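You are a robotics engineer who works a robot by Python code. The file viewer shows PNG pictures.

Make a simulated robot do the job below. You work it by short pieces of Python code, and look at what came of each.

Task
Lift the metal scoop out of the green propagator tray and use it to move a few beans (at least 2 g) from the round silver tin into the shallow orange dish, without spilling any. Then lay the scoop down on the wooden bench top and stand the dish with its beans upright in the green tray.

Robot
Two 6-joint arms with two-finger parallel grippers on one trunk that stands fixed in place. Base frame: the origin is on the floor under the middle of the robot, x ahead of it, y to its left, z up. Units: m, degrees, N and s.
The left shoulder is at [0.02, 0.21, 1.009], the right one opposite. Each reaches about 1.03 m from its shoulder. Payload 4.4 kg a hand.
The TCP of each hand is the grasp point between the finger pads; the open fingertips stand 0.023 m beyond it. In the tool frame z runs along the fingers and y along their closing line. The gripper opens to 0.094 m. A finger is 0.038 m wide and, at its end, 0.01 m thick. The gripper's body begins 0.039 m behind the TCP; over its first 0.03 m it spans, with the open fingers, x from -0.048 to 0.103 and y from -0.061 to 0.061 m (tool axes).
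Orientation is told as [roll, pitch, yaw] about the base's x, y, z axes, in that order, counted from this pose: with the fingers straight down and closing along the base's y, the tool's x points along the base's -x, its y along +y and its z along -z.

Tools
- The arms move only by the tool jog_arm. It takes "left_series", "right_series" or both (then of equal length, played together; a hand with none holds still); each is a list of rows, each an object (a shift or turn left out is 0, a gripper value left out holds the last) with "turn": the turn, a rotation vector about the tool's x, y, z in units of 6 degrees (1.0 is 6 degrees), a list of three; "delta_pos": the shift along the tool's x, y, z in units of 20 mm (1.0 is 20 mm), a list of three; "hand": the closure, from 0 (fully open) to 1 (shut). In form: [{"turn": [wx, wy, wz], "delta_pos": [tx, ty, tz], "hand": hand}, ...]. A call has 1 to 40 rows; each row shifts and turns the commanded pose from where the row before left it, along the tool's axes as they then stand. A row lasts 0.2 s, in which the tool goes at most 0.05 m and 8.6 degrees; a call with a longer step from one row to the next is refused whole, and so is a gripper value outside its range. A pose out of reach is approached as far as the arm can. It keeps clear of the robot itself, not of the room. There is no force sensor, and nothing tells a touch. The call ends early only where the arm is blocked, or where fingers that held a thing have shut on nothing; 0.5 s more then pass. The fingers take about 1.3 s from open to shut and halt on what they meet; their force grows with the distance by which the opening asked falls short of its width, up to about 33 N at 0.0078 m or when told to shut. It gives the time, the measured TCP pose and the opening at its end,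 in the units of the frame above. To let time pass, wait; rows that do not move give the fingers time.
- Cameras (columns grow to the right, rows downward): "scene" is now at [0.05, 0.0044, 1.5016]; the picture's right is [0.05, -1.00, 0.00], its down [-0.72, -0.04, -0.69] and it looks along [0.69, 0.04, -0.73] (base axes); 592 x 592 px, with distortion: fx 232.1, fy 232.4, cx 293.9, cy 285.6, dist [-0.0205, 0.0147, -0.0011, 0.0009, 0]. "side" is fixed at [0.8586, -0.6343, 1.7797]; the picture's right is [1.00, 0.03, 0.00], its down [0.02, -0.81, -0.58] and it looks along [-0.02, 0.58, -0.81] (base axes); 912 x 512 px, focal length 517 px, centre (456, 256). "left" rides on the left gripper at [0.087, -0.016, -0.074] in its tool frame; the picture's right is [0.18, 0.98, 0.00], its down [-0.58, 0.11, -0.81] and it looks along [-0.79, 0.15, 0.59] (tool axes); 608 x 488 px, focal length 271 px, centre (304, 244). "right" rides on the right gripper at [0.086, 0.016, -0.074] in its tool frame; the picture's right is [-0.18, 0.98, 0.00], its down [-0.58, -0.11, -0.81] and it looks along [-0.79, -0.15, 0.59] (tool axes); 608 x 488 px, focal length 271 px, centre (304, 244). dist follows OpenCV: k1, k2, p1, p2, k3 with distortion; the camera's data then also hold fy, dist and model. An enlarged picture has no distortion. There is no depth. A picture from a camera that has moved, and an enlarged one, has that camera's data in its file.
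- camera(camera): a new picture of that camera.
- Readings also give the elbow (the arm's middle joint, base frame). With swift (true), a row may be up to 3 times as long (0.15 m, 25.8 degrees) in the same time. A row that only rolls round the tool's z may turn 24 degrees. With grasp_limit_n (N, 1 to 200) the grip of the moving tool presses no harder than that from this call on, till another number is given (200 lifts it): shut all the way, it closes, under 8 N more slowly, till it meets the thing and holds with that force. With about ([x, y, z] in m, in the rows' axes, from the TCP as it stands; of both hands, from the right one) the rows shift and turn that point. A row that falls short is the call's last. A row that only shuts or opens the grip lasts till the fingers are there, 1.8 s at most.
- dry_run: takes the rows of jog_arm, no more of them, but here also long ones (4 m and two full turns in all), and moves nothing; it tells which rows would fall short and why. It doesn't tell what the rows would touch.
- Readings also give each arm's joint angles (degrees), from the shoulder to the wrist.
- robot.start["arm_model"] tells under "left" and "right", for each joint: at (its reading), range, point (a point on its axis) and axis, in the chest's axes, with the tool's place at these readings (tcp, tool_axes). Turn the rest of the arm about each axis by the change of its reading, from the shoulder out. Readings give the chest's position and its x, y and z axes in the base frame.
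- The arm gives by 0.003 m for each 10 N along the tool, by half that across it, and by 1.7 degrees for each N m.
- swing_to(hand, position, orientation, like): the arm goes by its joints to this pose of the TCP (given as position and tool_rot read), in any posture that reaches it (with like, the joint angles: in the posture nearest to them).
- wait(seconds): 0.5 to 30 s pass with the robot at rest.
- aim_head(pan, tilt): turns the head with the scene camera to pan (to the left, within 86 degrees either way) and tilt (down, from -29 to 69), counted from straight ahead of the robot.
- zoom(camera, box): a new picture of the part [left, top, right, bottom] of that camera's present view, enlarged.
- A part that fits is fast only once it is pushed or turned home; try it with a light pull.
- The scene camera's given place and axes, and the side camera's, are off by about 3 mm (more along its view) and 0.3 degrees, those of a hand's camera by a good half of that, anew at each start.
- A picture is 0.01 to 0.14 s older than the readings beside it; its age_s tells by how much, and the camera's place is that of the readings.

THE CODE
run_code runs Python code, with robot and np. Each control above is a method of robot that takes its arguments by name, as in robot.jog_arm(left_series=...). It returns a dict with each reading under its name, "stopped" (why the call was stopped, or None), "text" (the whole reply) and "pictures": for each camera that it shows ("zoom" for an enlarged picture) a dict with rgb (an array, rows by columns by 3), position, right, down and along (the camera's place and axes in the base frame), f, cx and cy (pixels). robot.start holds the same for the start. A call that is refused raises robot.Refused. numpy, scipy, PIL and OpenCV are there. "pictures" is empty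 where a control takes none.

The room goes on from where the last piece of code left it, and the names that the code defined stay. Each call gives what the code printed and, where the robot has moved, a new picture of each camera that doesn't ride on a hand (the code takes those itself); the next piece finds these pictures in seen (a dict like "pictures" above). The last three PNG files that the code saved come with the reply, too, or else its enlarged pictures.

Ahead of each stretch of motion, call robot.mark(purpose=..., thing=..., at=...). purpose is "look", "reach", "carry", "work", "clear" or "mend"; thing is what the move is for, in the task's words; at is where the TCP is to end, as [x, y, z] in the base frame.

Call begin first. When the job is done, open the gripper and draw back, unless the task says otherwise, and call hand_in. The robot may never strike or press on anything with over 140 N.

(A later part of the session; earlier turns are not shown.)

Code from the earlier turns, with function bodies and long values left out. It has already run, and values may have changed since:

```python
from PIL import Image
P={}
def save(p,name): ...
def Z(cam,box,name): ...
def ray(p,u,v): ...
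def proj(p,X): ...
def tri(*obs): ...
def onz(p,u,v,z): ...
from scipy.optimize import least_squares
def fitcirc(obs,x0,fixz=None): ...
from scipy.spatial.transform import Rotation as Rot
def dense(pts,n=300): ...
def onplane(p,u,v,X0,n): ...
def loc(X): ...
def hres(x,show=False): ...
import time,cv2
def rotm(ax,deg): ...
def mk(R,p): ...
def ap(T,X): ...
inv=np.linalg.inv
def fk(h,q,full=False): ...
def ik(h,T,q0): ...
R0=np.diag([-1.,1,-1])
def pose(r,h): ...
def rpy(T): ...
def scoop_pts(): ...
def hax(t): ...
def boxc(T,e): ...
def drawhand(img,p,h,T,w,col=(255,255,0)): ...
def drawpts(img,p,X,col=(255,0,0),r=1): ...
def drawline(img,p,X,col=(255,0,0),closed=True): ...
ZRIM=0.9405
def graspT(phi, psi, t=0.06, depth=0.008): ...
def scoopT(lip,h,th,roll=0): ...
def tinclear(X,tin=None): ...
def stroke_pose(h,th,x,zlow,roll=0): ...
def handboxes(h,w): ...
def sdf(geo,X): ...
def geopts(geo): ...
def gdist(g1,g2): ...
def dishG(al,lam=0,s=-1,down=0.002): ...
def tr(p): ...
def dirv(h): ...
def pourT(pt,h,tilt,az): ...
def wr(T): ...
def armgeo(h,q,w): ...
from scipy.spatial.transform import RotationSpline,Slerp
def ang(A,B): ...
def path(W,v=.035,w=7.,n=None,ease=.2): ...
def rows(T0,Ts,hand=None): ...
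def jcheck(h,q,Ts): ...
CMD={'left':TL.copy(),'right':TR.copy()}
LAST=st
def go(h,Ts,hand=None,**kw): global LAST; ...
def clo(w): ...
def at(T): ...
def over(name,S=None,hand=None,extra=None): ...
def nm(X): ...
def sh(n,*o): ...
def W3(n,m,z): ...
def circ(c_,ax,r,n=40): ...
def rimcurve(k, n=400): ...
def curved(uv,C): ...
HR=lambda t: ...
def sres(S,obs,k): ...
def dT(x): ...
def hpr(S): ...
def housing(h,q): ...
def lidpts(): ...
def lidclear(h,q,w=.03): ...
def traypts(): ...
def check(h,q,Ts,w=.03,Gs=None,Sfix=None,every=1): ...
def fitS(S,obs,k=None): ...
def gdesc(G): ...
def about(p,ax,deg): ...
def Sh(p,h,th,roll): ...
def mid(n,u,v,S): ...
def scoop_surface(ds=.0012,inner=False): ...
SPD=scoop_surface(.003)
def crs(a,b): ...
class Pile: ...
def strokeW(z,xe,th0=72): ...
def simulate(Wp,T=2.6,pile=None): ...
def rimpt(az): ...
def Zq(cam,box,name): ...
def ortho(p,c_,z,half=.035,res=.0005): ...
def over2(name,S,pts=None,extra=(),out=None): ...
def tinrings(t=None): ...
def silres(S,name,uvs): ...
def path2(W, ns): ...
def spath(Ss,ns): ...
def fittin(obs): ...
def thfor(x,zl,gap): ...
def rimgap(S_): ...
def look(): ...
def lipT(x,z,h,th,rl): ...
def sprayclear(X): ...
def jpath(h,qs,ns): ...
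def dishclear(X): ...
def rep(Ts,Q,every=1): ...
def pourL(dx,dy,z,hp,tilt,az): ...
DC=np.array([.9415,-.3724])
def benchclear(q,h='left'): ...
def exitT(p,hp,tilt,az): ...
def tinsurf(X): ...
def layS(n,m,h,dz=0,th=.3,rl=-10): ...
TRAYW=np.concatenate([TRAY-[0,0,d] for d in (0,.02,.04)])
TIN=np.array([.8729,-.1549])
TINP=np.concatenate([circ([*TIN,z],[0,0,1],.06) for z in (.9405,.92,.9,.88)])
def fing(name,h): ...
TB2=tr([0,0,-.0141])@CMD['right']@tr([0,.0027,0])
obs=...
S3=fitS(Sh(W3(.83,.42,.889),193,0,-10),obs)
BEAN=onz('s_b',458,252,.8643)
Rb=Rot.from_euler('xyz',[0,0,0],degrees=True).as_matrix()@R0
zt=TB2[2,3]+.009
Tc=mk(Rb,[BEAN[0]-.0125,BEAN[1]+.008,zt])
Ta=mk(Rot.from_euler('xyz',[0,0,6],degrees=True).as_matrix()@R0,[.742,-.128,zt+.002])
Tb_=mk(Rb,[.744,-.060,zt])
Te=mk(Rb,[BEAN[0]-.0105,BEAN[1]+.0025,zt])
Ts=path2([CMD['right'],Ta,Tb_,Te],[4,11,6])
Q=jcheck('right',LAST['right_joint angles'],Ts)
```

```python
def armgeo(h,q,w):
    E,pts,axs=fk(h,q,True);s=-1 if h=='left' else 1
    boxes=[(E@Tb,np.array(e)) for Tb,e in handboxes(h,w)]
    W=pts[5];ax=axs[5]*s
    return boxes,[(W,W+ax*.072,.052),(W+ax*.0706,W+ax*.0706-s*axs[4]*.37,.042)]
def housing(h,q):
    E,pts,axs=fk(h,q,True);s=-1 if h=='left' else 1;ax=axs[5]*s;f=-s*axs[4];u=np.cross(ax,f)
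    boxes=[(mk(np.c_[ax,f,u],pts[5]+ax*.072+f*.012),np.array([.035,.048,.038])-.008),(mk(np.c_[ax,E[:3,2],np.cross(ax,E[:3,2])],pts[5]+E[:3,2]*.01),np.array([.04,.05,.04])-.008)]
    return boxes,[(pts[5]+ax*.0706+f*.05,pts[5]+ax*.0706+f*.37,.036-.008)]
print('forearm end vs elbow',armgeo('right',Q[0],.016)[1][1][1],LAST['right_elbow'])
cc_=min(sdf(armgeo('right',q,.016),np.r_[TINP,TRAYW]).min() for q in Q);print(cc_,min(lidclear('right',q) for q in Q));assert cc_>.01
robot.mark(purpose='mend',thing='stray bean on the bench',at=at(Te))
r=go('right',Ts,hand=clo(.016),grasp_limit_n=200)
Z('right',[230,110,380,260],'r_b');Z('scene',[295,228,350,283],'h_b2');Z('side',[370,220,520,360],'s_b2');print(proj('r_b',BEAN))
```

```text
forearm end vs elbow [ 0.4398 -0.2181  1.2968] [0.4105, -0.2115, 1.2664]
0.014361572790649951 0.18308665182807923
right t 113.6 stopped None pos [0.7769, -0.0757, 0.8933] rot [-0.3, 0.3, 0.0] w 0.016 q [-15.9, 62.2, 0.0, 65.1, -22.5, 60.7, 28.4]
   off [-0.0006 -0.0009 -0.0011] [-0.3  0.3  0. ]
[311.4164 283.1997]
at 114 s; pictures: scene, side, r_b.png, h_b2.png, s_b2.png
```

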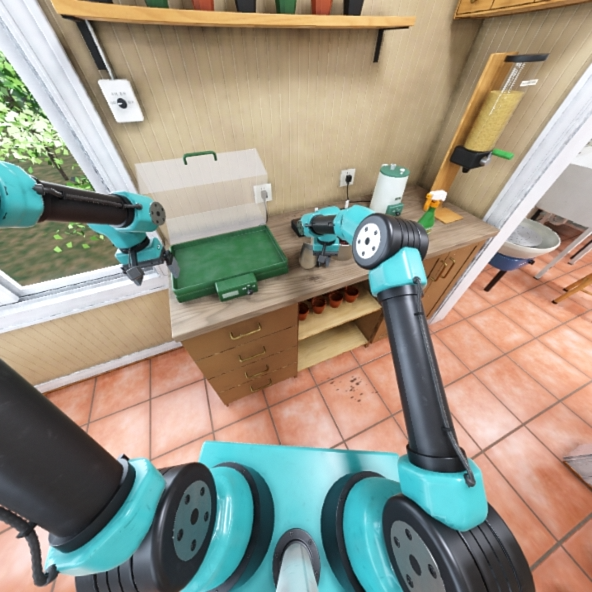

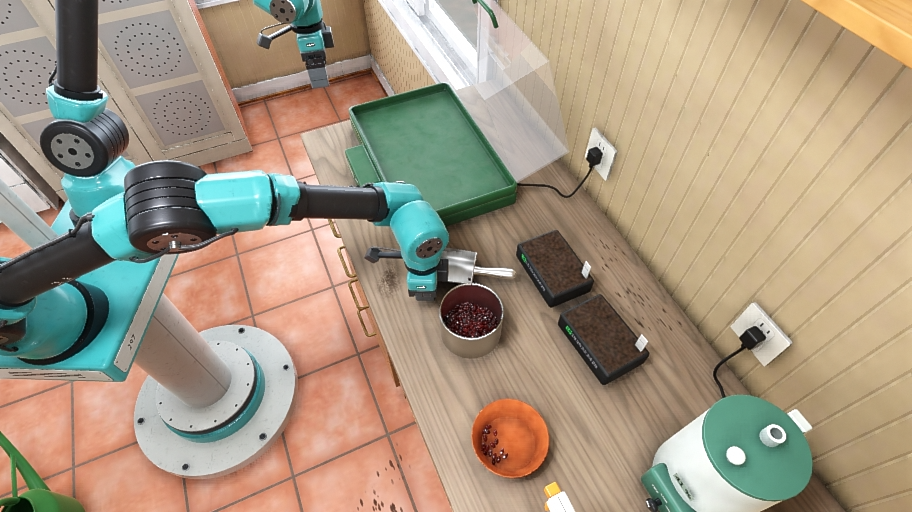

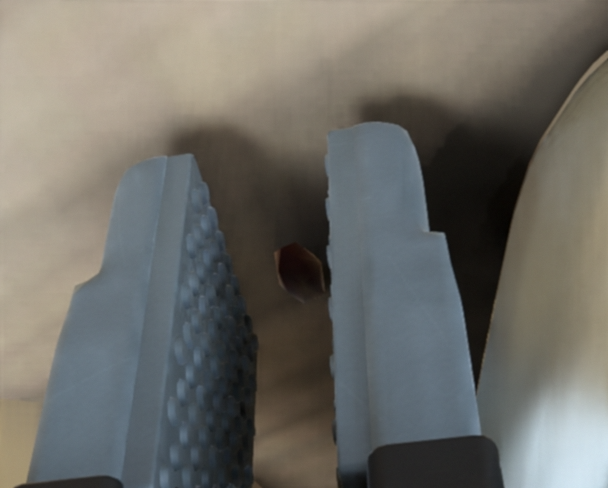

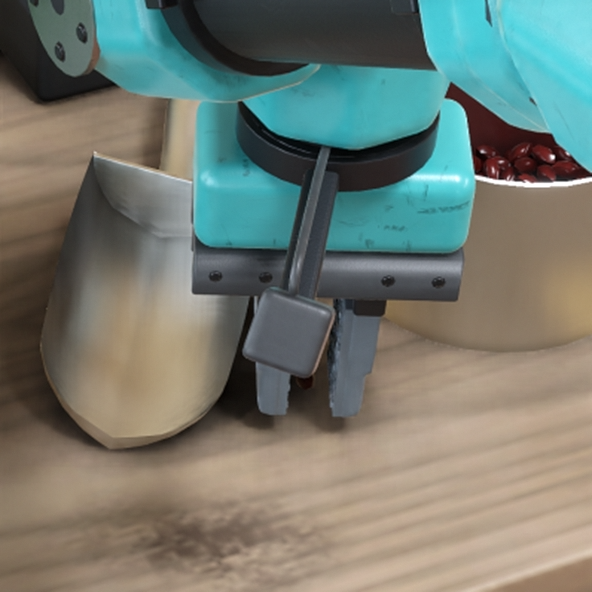

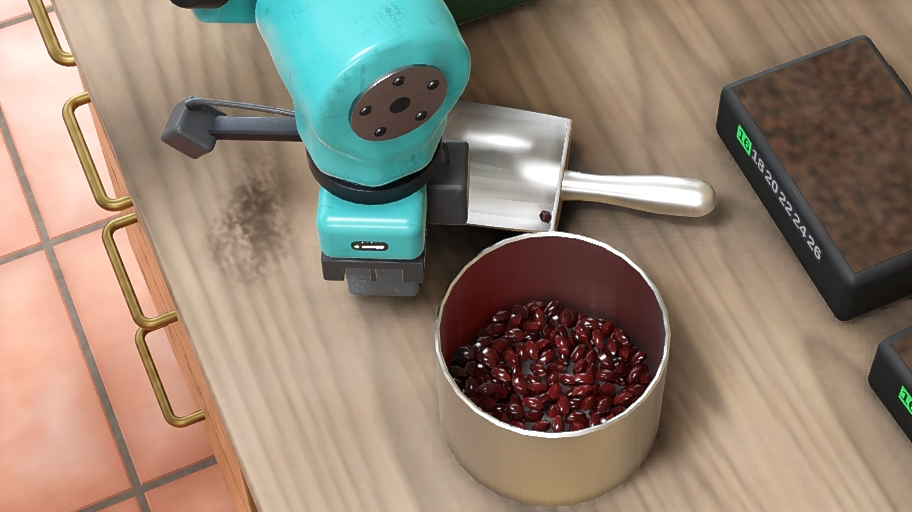

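```python
p_=P['r_b'];Tcam=mk(pose(LAST,'right')[:3,:3],[0,0,0]);Tcam[:3,3]=p_['position']-Tcam[:3,:3]@[.086,.016,-.074]
Lb_=ap(inv(Tcam),onplane('r_b',300,271,ap(Tcam,[0,0,.029]),Tcam[:3,2]));print(Lb_)
assert abs(Lb_[1])<.005 and abs(Lb_[0])<.014
Tg=tr([0,Lb_[1],-.009])@CMD['right'];Tu=tr([0,0,.018])@Tg
Ts=path([CMD['right'],Tg],n=4)+[Tg]*5+path([Tg,Tu],n=5)
robot.mark(purpose='mend',thing='stray bean on the bench',at=at(Tu))
r=go('right',Ts,hand=[None]*5+[clo(.0058)]+[None]*8,grasp_limit_n=4)
Z('right',[230,110,380,260],'r_b');Z('scene',[305,238,345,278],'h_b2');
```

```text
[-0.0088 -0.0019  0.029 ]
right t 117.1 stopped None pos [0.7758, -0.0777, 0.9011] rot [-0.3, 0.4, 0.0] w 0.0062 q [-16.0, 61.6, 0.0, 64.8, -22.3, 61.5, 28.1]
   off [-0.0017 -0.0011 -0.0023] [-0.3  0.4  0. ]
at 117 s; pictures: scene, side, r_b.png, h_b2.png
```

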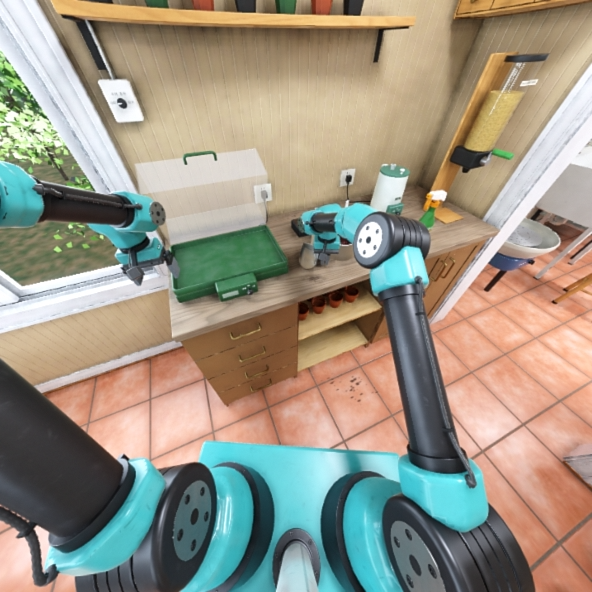

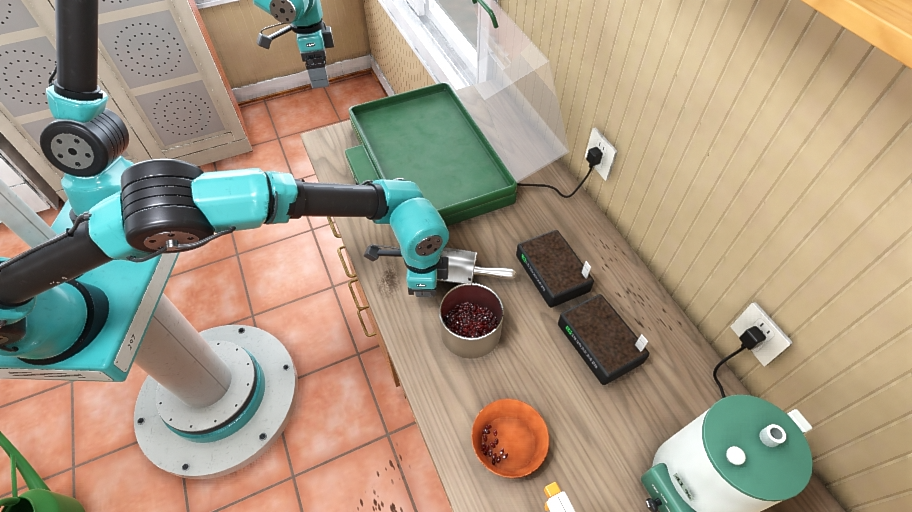

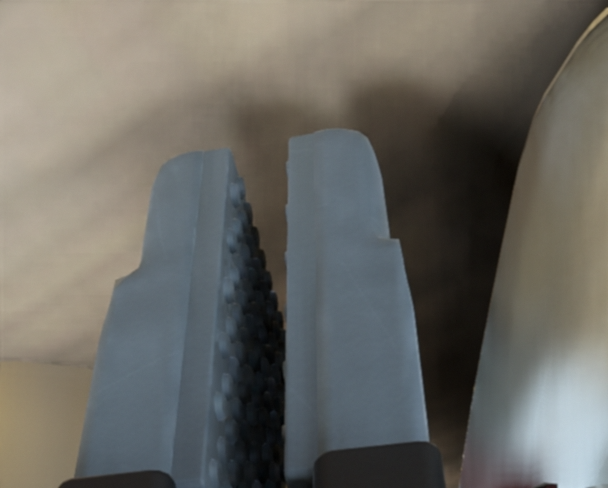

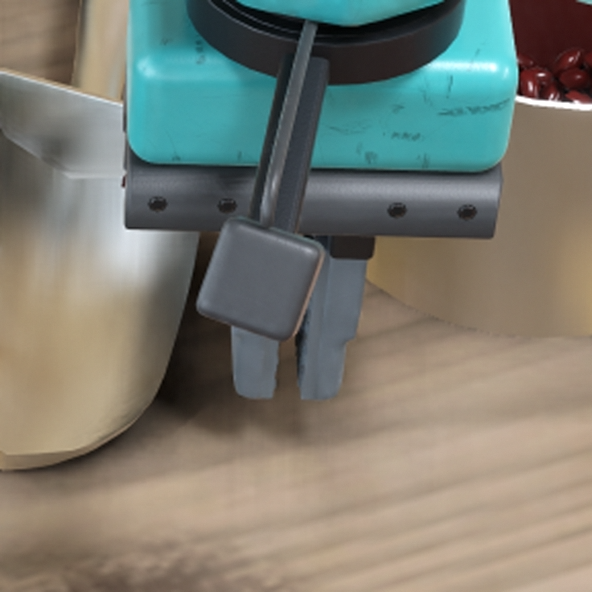

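```python
print(proj('r_b',BEAN),proj('h_b2',BEAN),'if held',proj('r_b',BEAN+[0,0,.018]),proj('h_b2',BEAN+[0,0,.018]))
Z('side',[395,240,525,330],'s_b2');Z('side',[330,180,680,512],'s_all2');Z('scene',[270,195,400,300],'h_all2');
```

```text
[319.3774 243.7108] [268.4261 374.2056] if held [320.0141 322.0494] [274.3587 325.0679]
at 117 s; pictures: s_b2.png, s_all2.png, h_all2.png
```

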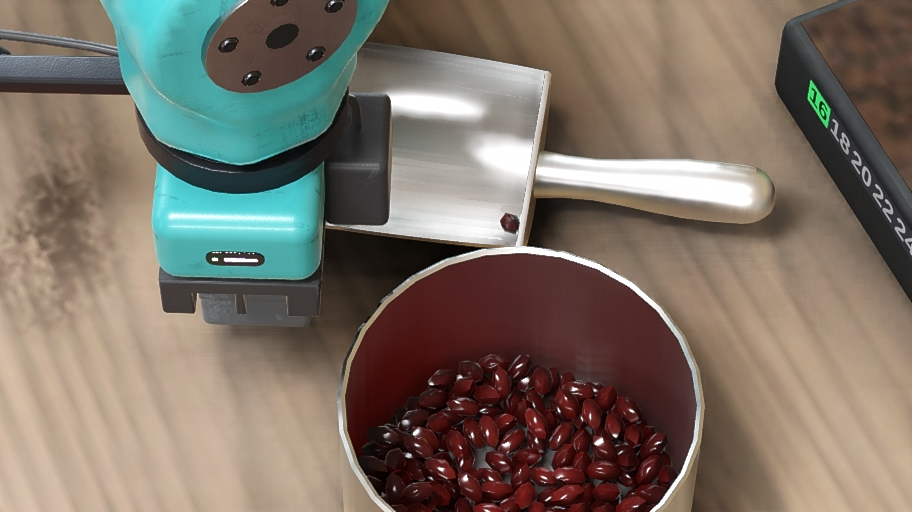

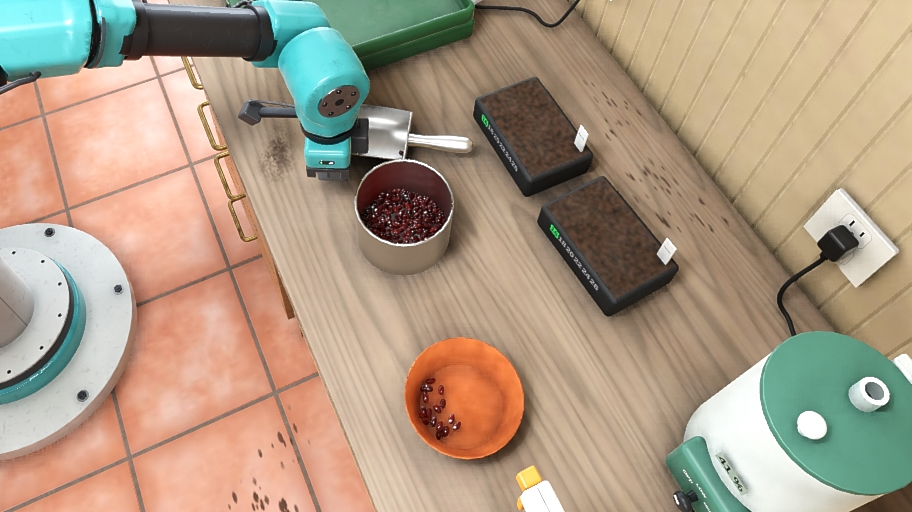

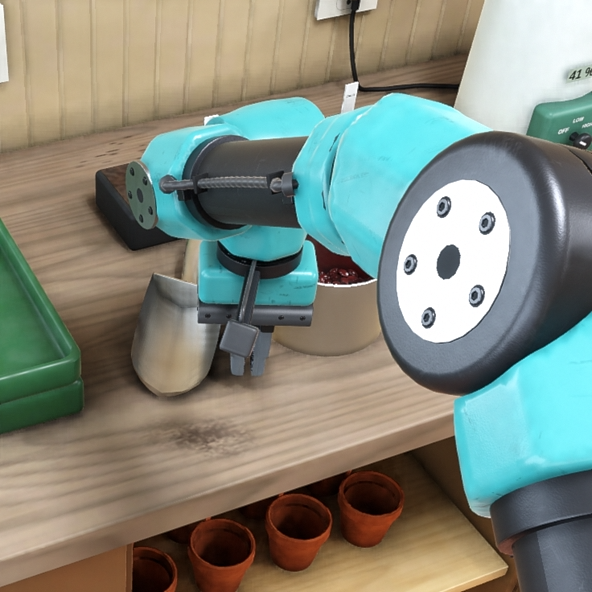

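```python
def Rp(r_,p_,y_): return Rot.from_euler('xyz',[r_,p_,y_],degrees=True).as_matrix()@R0
Ta=mk(Rp(0,-3,-4),[.783,-.084,.972]);Tb_=mk(Rp(0,-10,-14),[.835,-.138,.982]);Tc=mk(Rp(0,-12,-18),[.853,-.151,.952])
Ts=path([CMD['right'],Ta,Tb_,Tc],v=.02);Q=jcheck('right',LAST['right_joint angles'],Ts)
cc_=min(sdf(armgeo('right',q,.008),TINP).min() for q in Q);print(cc_);assert cc_>.008
robot.mark(purpose='mend',thing='stray bean back into the round silver tin',at=at(Tc))
r=go('right',Ts)
Z('right',[230,110,380,260],'r_b');Z('scene',[300,215,365,280],'h_b2');Z('side',[370,220,520,360],'s_b2');
```

```text
right n 12 err 0.0000 min [-17.  57.   0.  52. -29.  61.  28.] max [-12.  63.   0.  65. -22.  65.  42.] step [1. 2. 0. 3. 1. 1. 3.]
0.01490112293691142
right t 120.0 stopped None pos [0.8528, -0.1509, 0.9497] rot [0.0, -11.9, -17.6] w 0.0062 q [-11.8, 63.0, 0.0, 52.6, -29.2, 60.7, 41.1]
   off [-0.0002  0.0001 -0.0023] [0.03 0.1  0.4 ]
at 120 s; pictures: scene, side, r_b.png, h_b2.png, s_b2.png
```

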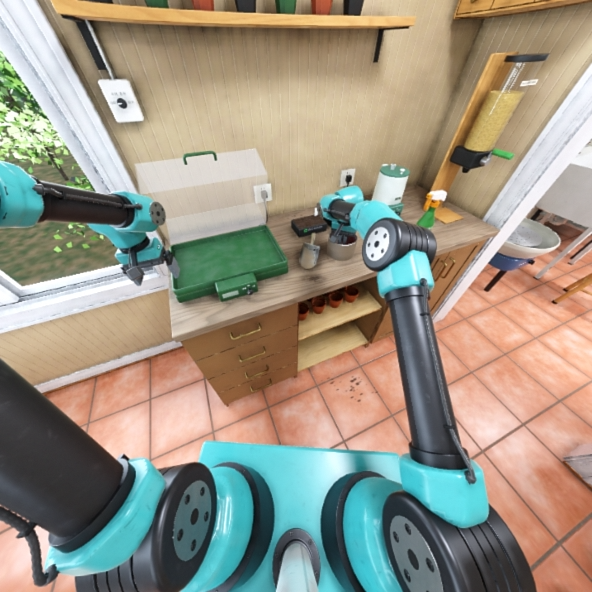

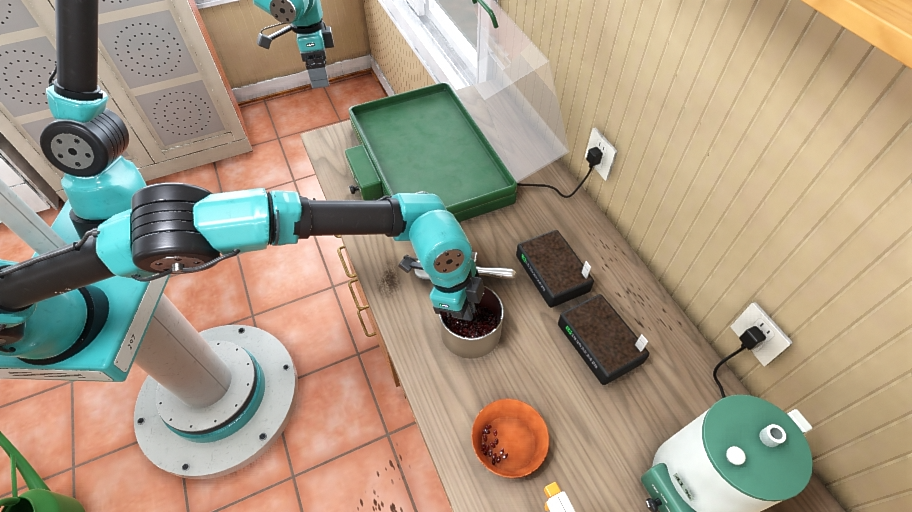

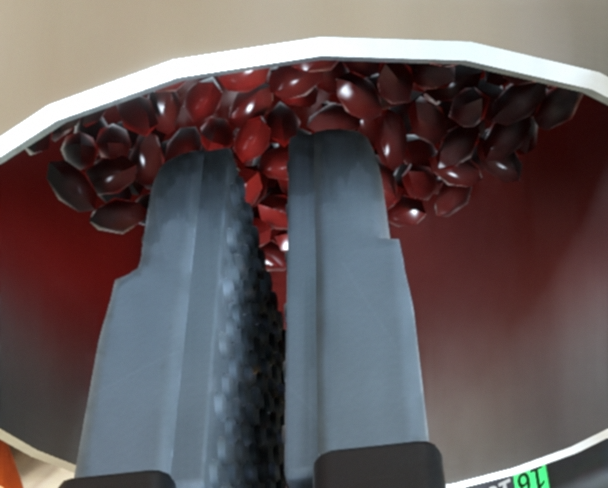

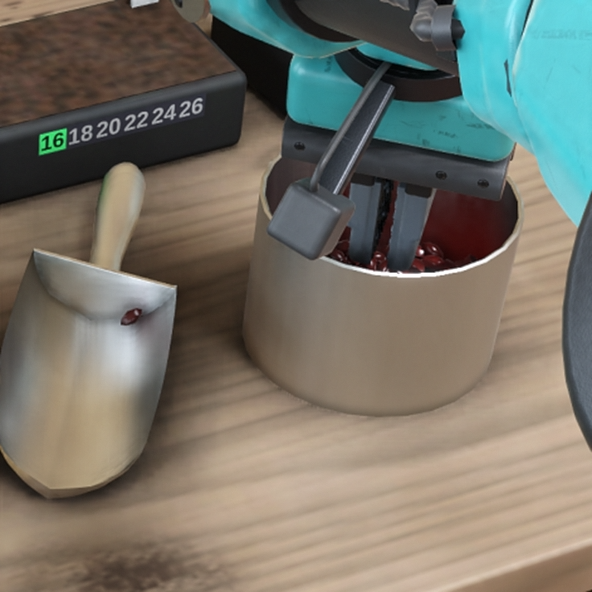

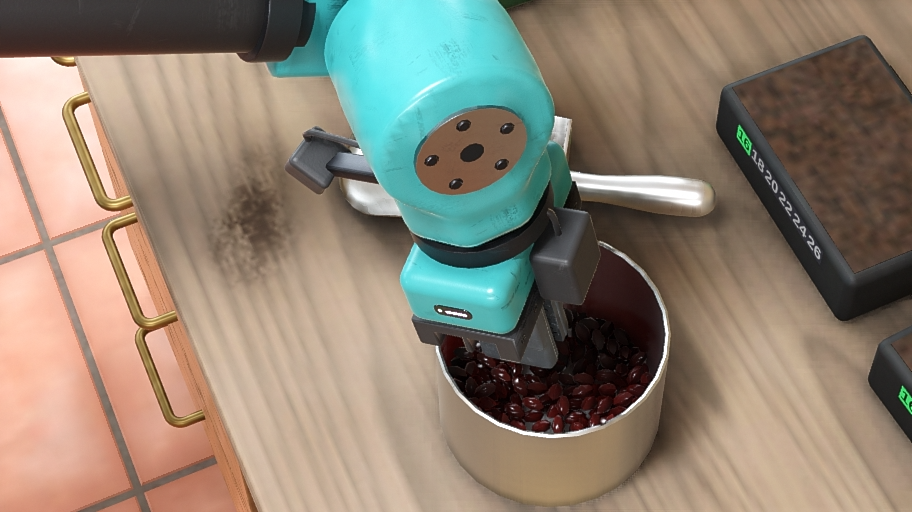

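```python
A1=Zq('scene',[330,228,354,252],'hb')['rgb'];B1_=Zq('side',[445,295,505,345],'sb')['rgb']
robot.mark(purpose='clear',thing='stray bean',at=at(CMD['right']))
go('right',[CMD['right']],hand=clo(.028),grasp_limit_n=200)
A2=Zq('scene',[330,228,354,252],'hb')['rgb'];B2_=Zq('side',[445,295,505,345],'sb')['rgb']
Image.fromarray(np.hstack([A1,A2])).save('hb.png');Image.fromarray((255*(np.hstack([B1_[:,130:750],B2_[:,130:750]])/255)**.6).astype(np.uint8)).save('sb.png')
R1_=P['r_b']['rgb'];R2_=Zq('right',[230,110,380,260],'r_b')['rgb'];Image.fromarray(np.hstack([R1_,R2_])).save('rb.png')
```

```text
right t 120.8 stopped None pos [0.8527, -0.1509, 0.9497] rot [0.1, -12.1, -18.1] w 0.028 q [-11.8, 63.1, 0.0, 52.5, -29.3, 60.7, 41.6]
   off [-0.0003  0.0001 -0.0023] [ 0.06 -0.13 -0.08]
at 121 s; pictures: scene, side, hb.png, sb.png, rb.png
```

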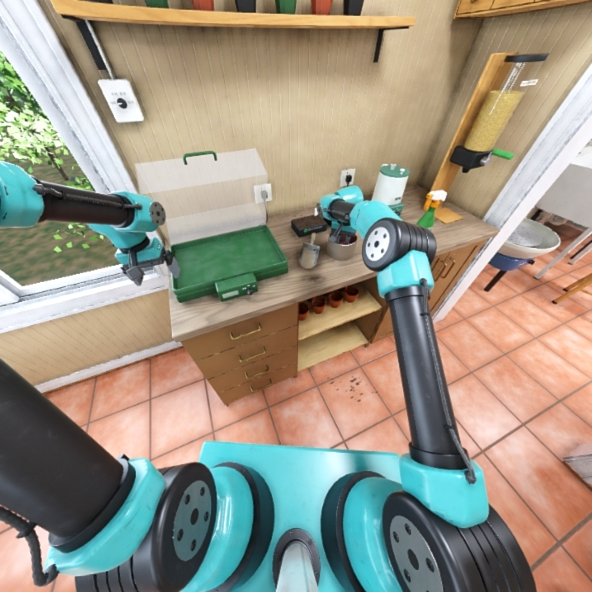

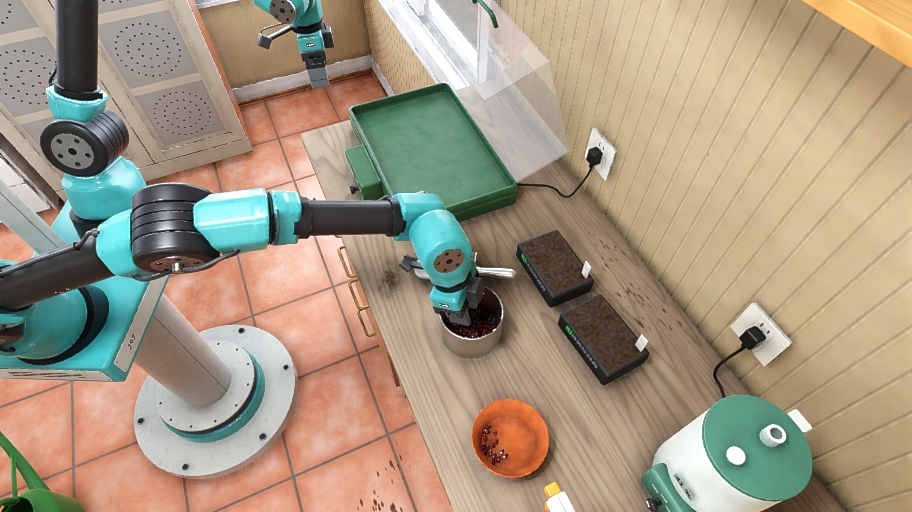

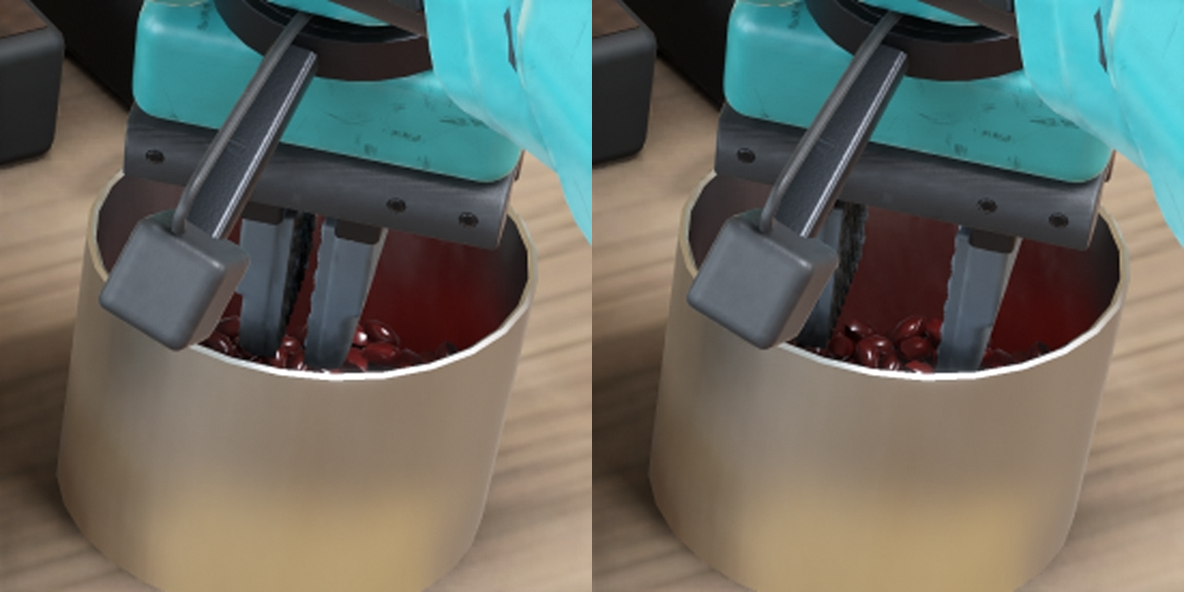

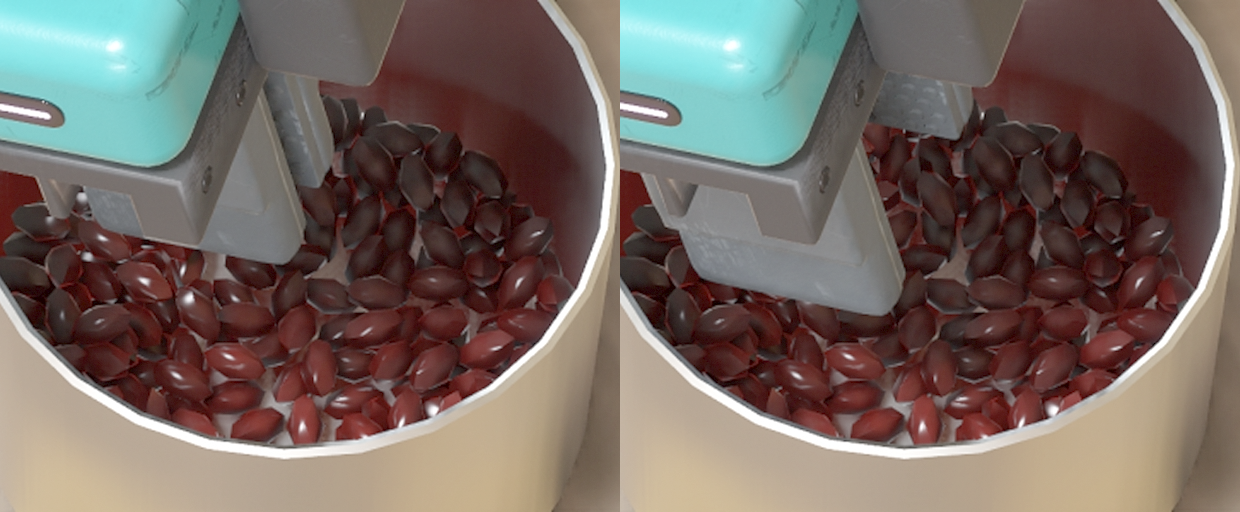

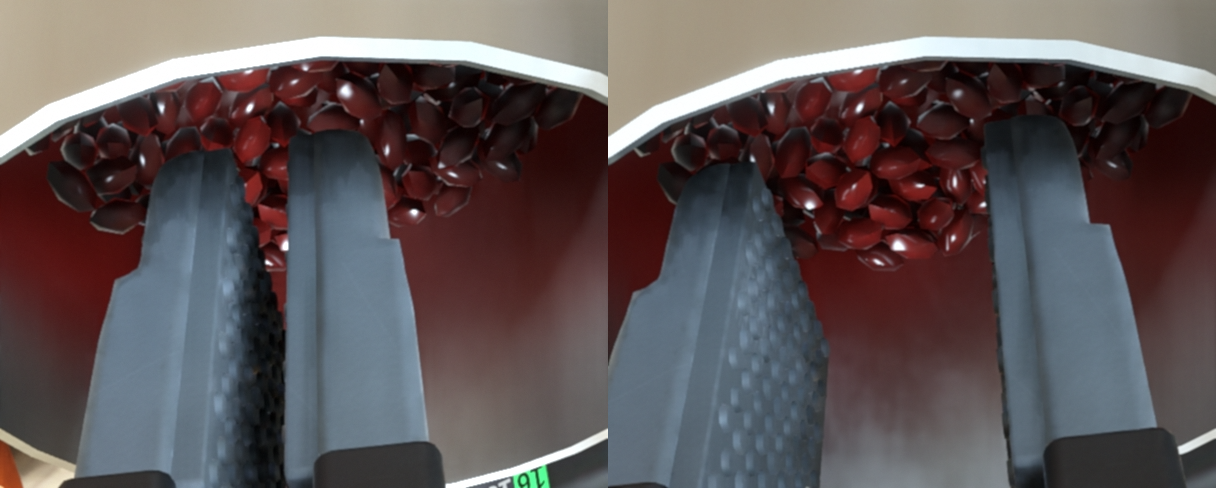

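```python
DISH=np.array([*DC,.9015-.042])
GD=dishG(212,4,down=-.002);TD=tr(DISH)@GD;TDP=TD@tr([0,0,-.036])
Ta=CMD['right']@tr([0,0,-.042]);Tm=mk(Slerp([0,1],Rot.from_matrix([Ta[:3,:3],TDP[:3,:3]]))(.8).as_matrix(),[.86,-.37,.985])
Ts=path([CMD['right'],Ta,Tm,TDP],v=.028);Q=jcheck('right',LAST['right_joint angles'],Ts)
SPRP=np.concatenate([circ([1.0,-.535,z],[0,0,1],.04) for z in np.arange(.87,1.11,.02)]+[np.linspace([.99,-.53,1.085],[.965,-.48,1.085],10)])
c1=min(sdf(armgeo('right',q,.028),TINP).min() for q in Q);c2=min(sdf(armgeo('right',q,.028),SPRP).min() for q in Q);print(c1,c2)
txt=robot.dry_run(right_series=rows(CMD['right'],Ts+[TD]))['text'];print(txt)
assert c1>.008 and c2>.03 and 'every row' in txt
robot.mark(purpose='reach',thing='shallow orange dish',at=at(TD))
go('right',Ts)
Zq('side',[370,220,520,360],'s_now')
Image.fromarray(np.hstack([cv2.resize(P[k]['rgb'][280:445,435:675],None,fx=3,fy=3,interpolation=cv2.INTER_CUBIC) for k in ('s_sc','s_now')])).save('cmp.png')
save(P['s_now'],'s_now')
P['r4']=robot.camera(camera='right')['pictures']['right'];over('r4',extra=[circ([*DC,.9015],[0,0,1],.0645)])
```

```text
right n 15 err 0.0000 min [-13.  56.   0.  38. -29.  57.  41.] max [ 8. 63.  0. 54. -8. 64. 50.] step [2. 2. 0. 3. 2. 2. 1.]
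0.011307862992337207 0.0917832839014206
every row is in reach
right t 124.2 stopped None pos [0.873, -0.413, 0.9357] rot [23.0, -3.8, -59.5] w 0.028 q [8.2, 62.2, 0.0, 38.7, -8.5, 56.3, 50.0]
   off [-0.0005 -0.0011 -0.0007] [-0.13 -0.02  0.06]
at 124 s; pictures: scene, side, cmp.png, s_now.png, r4.png
```

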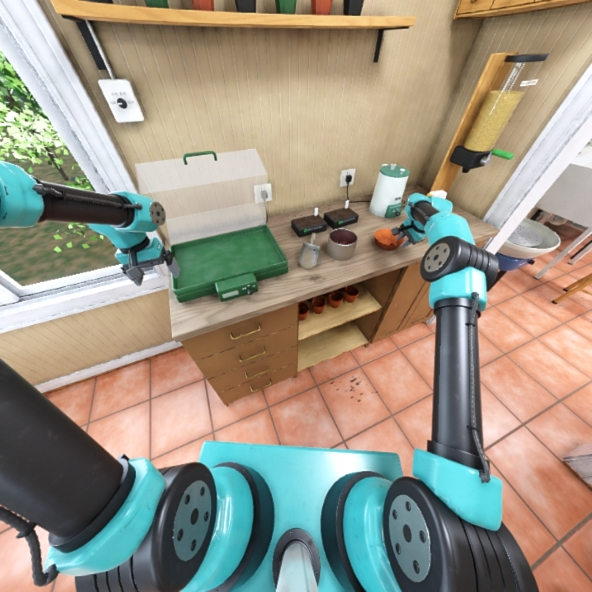

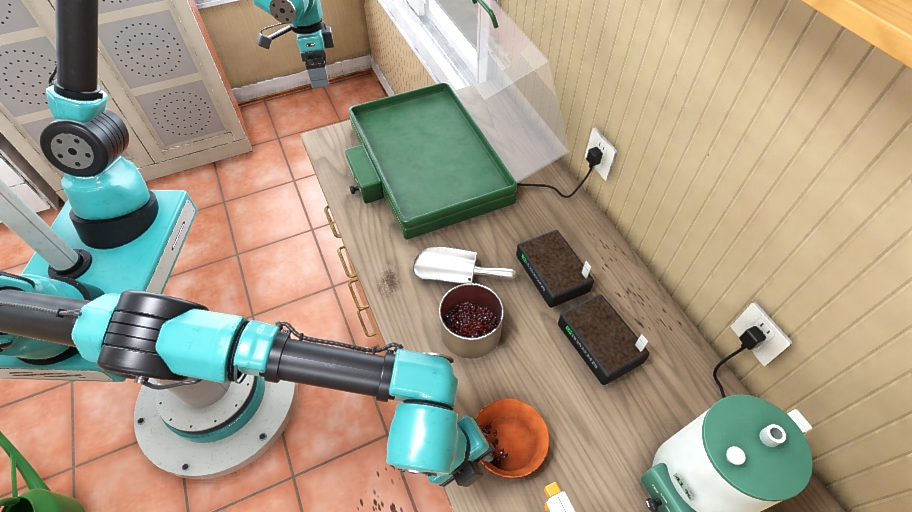

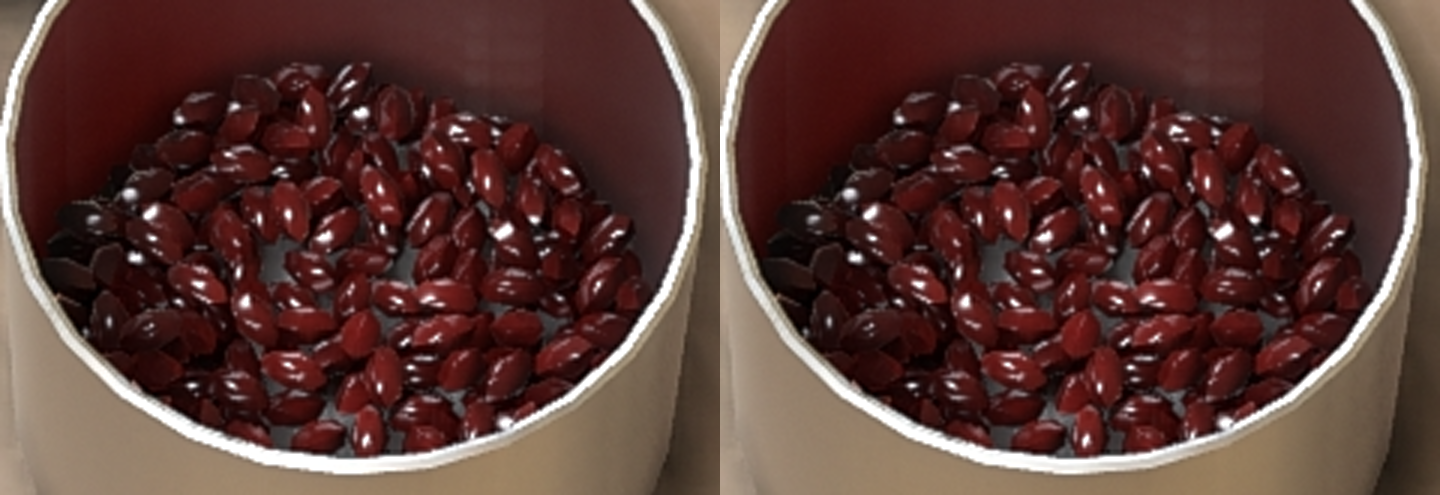

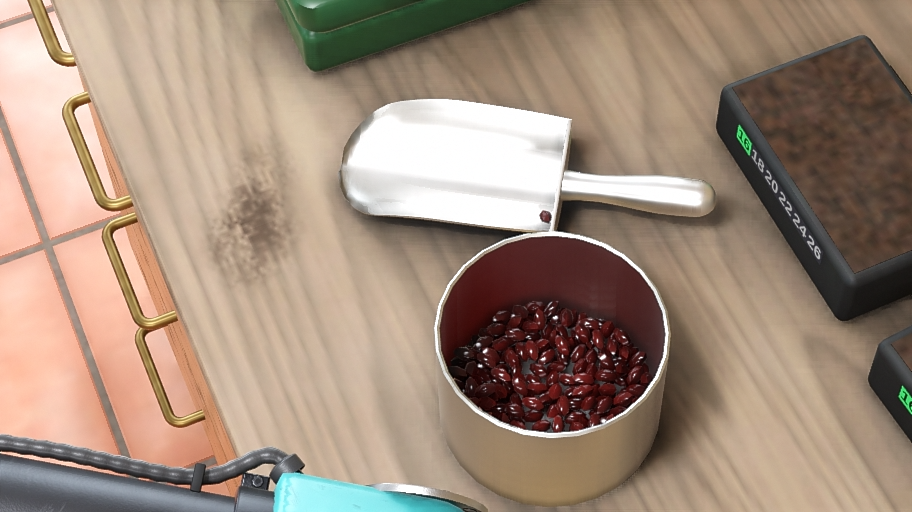

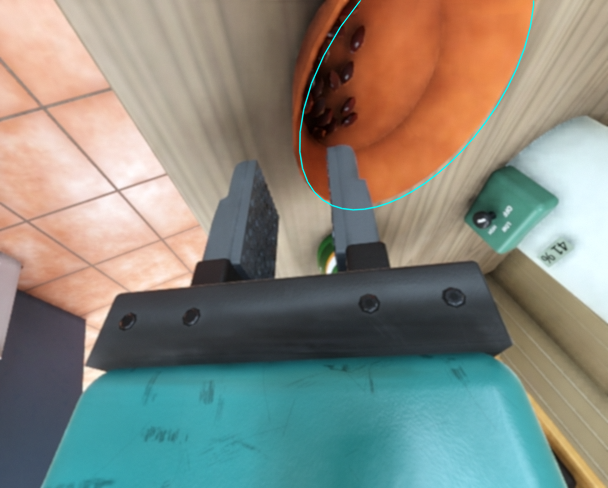

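```python
d=np.abs(cv2.GaussianBlur(P['s_sc']['rgb'].astype(np.float32),(0,0),1.2)-cv2.GaussianBlur(P['s_now']['rgb'].astype(np.float32),(0,0),1.2)).sum(2)[295:436,445:662];print('tin diff max',d.max(),np.unravel_index(d.argmax(),d.shape))
hits=[]
def scan(cam,xs,ys,wd,ht):
    for x in xs:
        for y in ys:
            p=robot.zoom(camera=cam,box=[x,y,x+wd,y+ht])['pictures']['zoom'];I=cv2.GaussianBlur(p['rgb'].astype(np.float32),(0,0),1)
            m_=(I[...,0]>1.9*I[...,1])&(I[...,0]>45)&(I[...,0]<190)&(I[...,2]>.75*I[...,1])
            n_,lab,stt,cen=cv2.connectedComponentsWithStats(m_.astype(np.uint8))
            for i in range(1,n_):
                if 8<stt[i,4]<700:
                    X=onz(p,*cen[i],.8643);Xr=onz(p,*cen[i],ZRIM)
                    if np.hypot(*(Xr[:2]-TIN))<.06 or np.hypot(*(X[:2]-DC))<.065: continue
                    c_=np.pad(p['rgb'],((50,50),(50,50),(0,0)))[int(cen[i][1]):int(cen[i][1])+100,int(cen[i][0]):int(cen[i][0])+100]
                    hits.append((cam,X.round(3),int(stt[i,4]),c_))
scan('side',range(100,700,170),(130,225,320,410),180,101)
scan('scene',range(170,440,90),(180,270,360),100,100)
for i,h_ in enumerate(hits): print(i,h_[:3])
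if hits:
    L=[h_[3] for h_ in hits][:60];L+=[np.zeros((100,100,3),np.uint8)]*(-len(L)%10);Image.fromarray(np.vstack([np.hstack(L[i:i+10]) for i in range(0,len(L),10)])).save('hits.png')
p=Zq('scene',[285,200,370,285],'h_s');Image.fromarray((255*(p['rgb']/255)**.6).astype(np.uint8)).save('h_s.png')
p=Zq('side',[400,225,640,365],'s_s');Image.fromarray((255*(p['rgb']/255)**.6).astype(np.uint8)).save('s_s.png')
```

```text
tin diff max 66.10301 (np.int64(140), np.int64(118))
0 ('side', array([ 0.869, -0.037,  0.864]), 25)
1 ('scene', array([ 0.878, -0.041,  0.864]), 13)
at 124 s; pictures: hits.png, h_s.png, s_s.png
```

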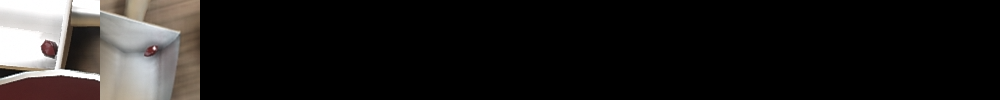

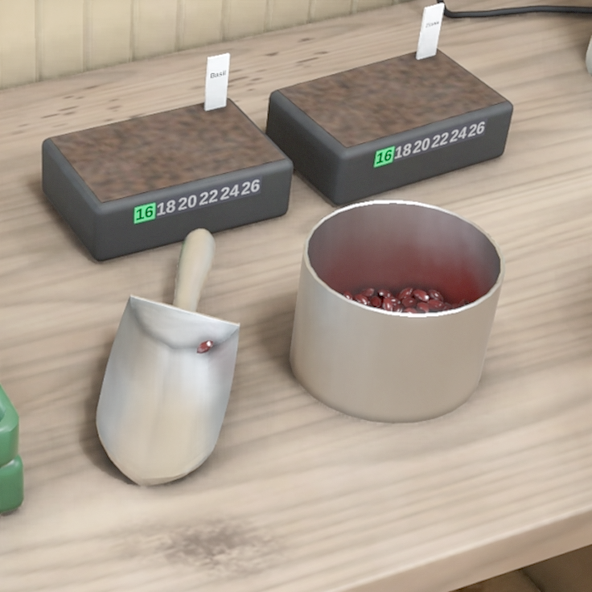

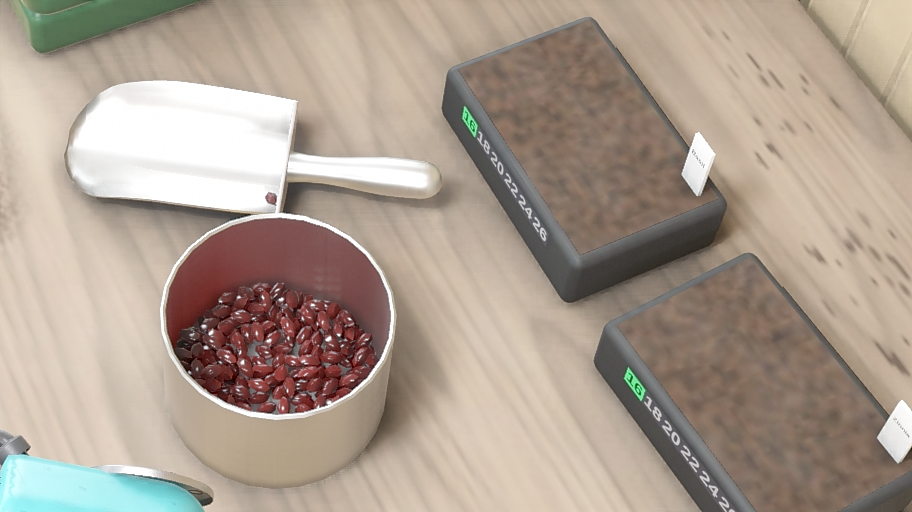

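```python
def dif(A,B,s=1.2):
    A=cv2.GaussianBlur(A.astype(np.float32),(0,0),s);B=cv2.GaussianBlur(B.astype(np.float32),(0,0),s);return np.abs(A-B*np.median(A/(B+1))).sum(2)
d=dif(P['s_sc']['rgb'][280:445,435:675],P['s_now']['rgb'][280:445,435:675])
Image.fromarray(cv2.resize(np.clip(d*5,0,255).astype(np.uint8),None,fx=3,fy=3)).save('d1.png')
Image.fromarray(np.clip(dif(R1_,R2_,2)*4,0,255).astype(np.uint8)).save('d2.png')
p=Zq('right',[170,120,420,320],'r_f');Image.fromarray((255*(p['rgb']/255)**.7).astype(np.uint8)).save('r_f.png')
Tt=mk(Rp(0,-12,-18),[.8535,-.152,.9505]);print('held bean would be at',proj('hb',ap(Tt,[-.009,0,.0205])),proj('sb',ap(Tt,[-.009,0,.0205]))-[130,0])
```

```text
held bean would be at [311.1237 285.3092] [251.5782 183.0824]
at 124 s; pictures: d1.png, d2.png, r_f.png
```

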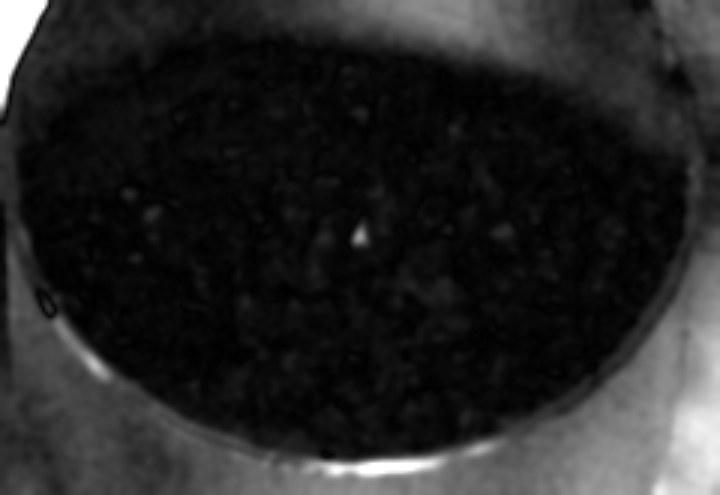

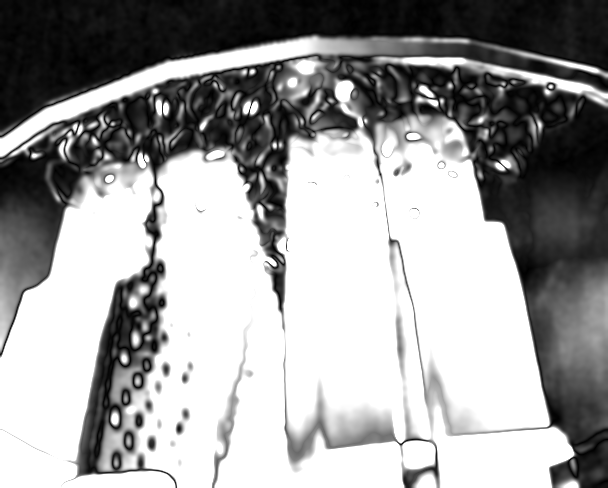

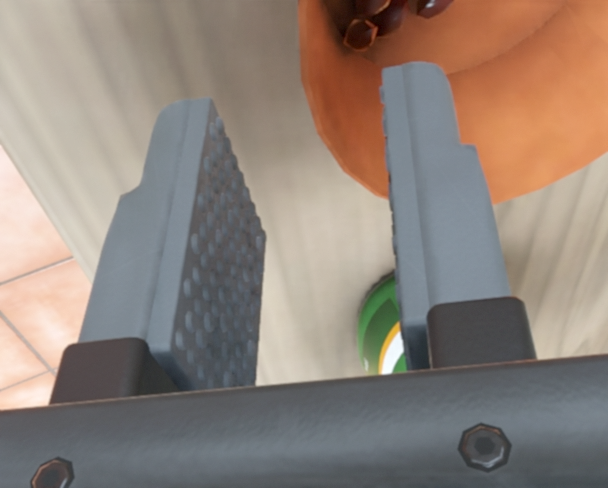

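```python
I=P['r4']['rgb'].astype(float);m_=((I[...,0]>1.45*I[...,1])&(I[...,0]>60)).astype(np.uint8);m_[:,:280]=0;m_[230:]=0
pts=[]
for v in range(4,200,10):
    xs=np.nonzero(m_[v])[0]
    if len(xs): pts+=[(xs.min()-.5,v),(xs.max()+.5,v)]
s=least_squares(lambda x:[(np.hypot(*(onz('r4',u_,v_,x[2])[:2]-x[:2]))-.0648)*1000 for u_,v_ in pts],[*DC,.9015],loss='soft_l1',x_scale=.01)
print(s.x,s.fun.round(1))
Tcam=mk(pose(LAST,'right')[:3,:3],[0,0,0]);Tcam[:3,3]=P['r4']['position']-Tcam[:3,:3]@[.086,.016,-.074]
cc=ap(CMD['right']@inv(Tcam),s.x);print('rim centre in commanded frame',cc,cc-[*DC,.9015])
Zq('side',[450,395,560,500],'s_g');fing('s_g','right')
```

```text
[ 0.9338 -0.3673  0.9028] [ 1.6 -1.5  2.  -1.5  2.  -1.1  2.2 -1.   2.1 -0.6  1.8 -0.6  1.3 -0.2  0.9 -0.3  0.7  0.1 -0.2  0.  -0.9  0.4 -1.4  0.4 -1.7 -0.1 -1.6  0.1 -1.7
  1.  -1.3  0.8 -1.4  0.7 -0.7  1.  -1.3  0.5 -1.1  1. ]
rim centre in commanded frame [ 0.9341 -0.3674  0.9016] [-0.0074  0.005   0.0001]
at 124 s; pictures: s_g.png
```

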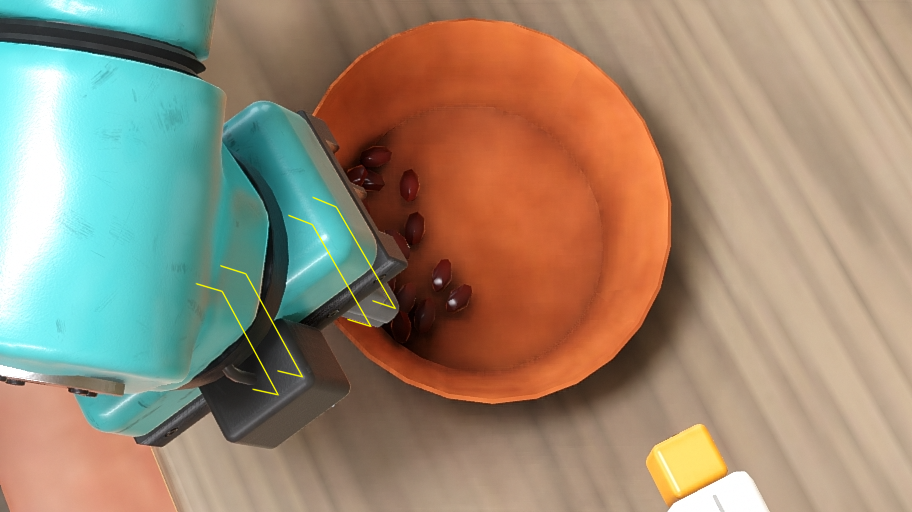

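```python
robot.mark(purpose='reach',thing='shallow orange dish',at=at(TD))
r=go('right',path([CMD['right'],TD],n=6)+[TD,TD],hand=[None]*7+[1.0],grasp_limit_n=30)
Z('right',[200,60,500,300],'r_g0')
if r['stopped'] is None and .002<r['right_grip_width']<.012:
    TU=tr([-.012,.004,.04])@TD
    robot.mark(purpose='carry',thing='shallow orange dish',at=at(TU))
    r=go('right',path([TD,TU],n=7))
D=CMD['right']@inv(GD);ring=lambda D:[ap(D,circ([0,0,.042],[0,0,1],.0648)),ap(D,circ([0,0,.0012],[0,0,1],.0475))]
Z('side',[445,380,560,495],'s_g');over('s_g',extra=ring(D));Z('scene',[360,205,420,265],'h_g');over('h_g',extra=ring(D));Zq('right',[200,60,500,300],'r_g1')
Image.fromarray(np.hstack([P['r_g0']['rgb'],P['r_g1']['rgb']])).save('r_g.png')
```

```text
right t 126.5 stopped None pos [0.8874, -0.4065, 0.9011] rot [23.0, -3.8, -59.4] w 0.0061 q [8.5, 67.4, 0.0, 32.3, -8.4, 57.4, 49.4]
   off [ 0.0007  0.0001 -0.0022] [-0.13 -0.02  0.16]
right t 128.4 stopped None pos [0.8735, -0.404, 0.943] rot [22.9, -3.8, -59.4] w 0.0061 q [7.4, 61.7, 0.0, 39.3, -9.1, 56.5, 51.1]
   off [-0.0012 -0.0014 -0.0003] [-0.18  0.07  0.16]
at 128 s; pictures: scene, side, s_g.png, h_g.png, r_g.png
```

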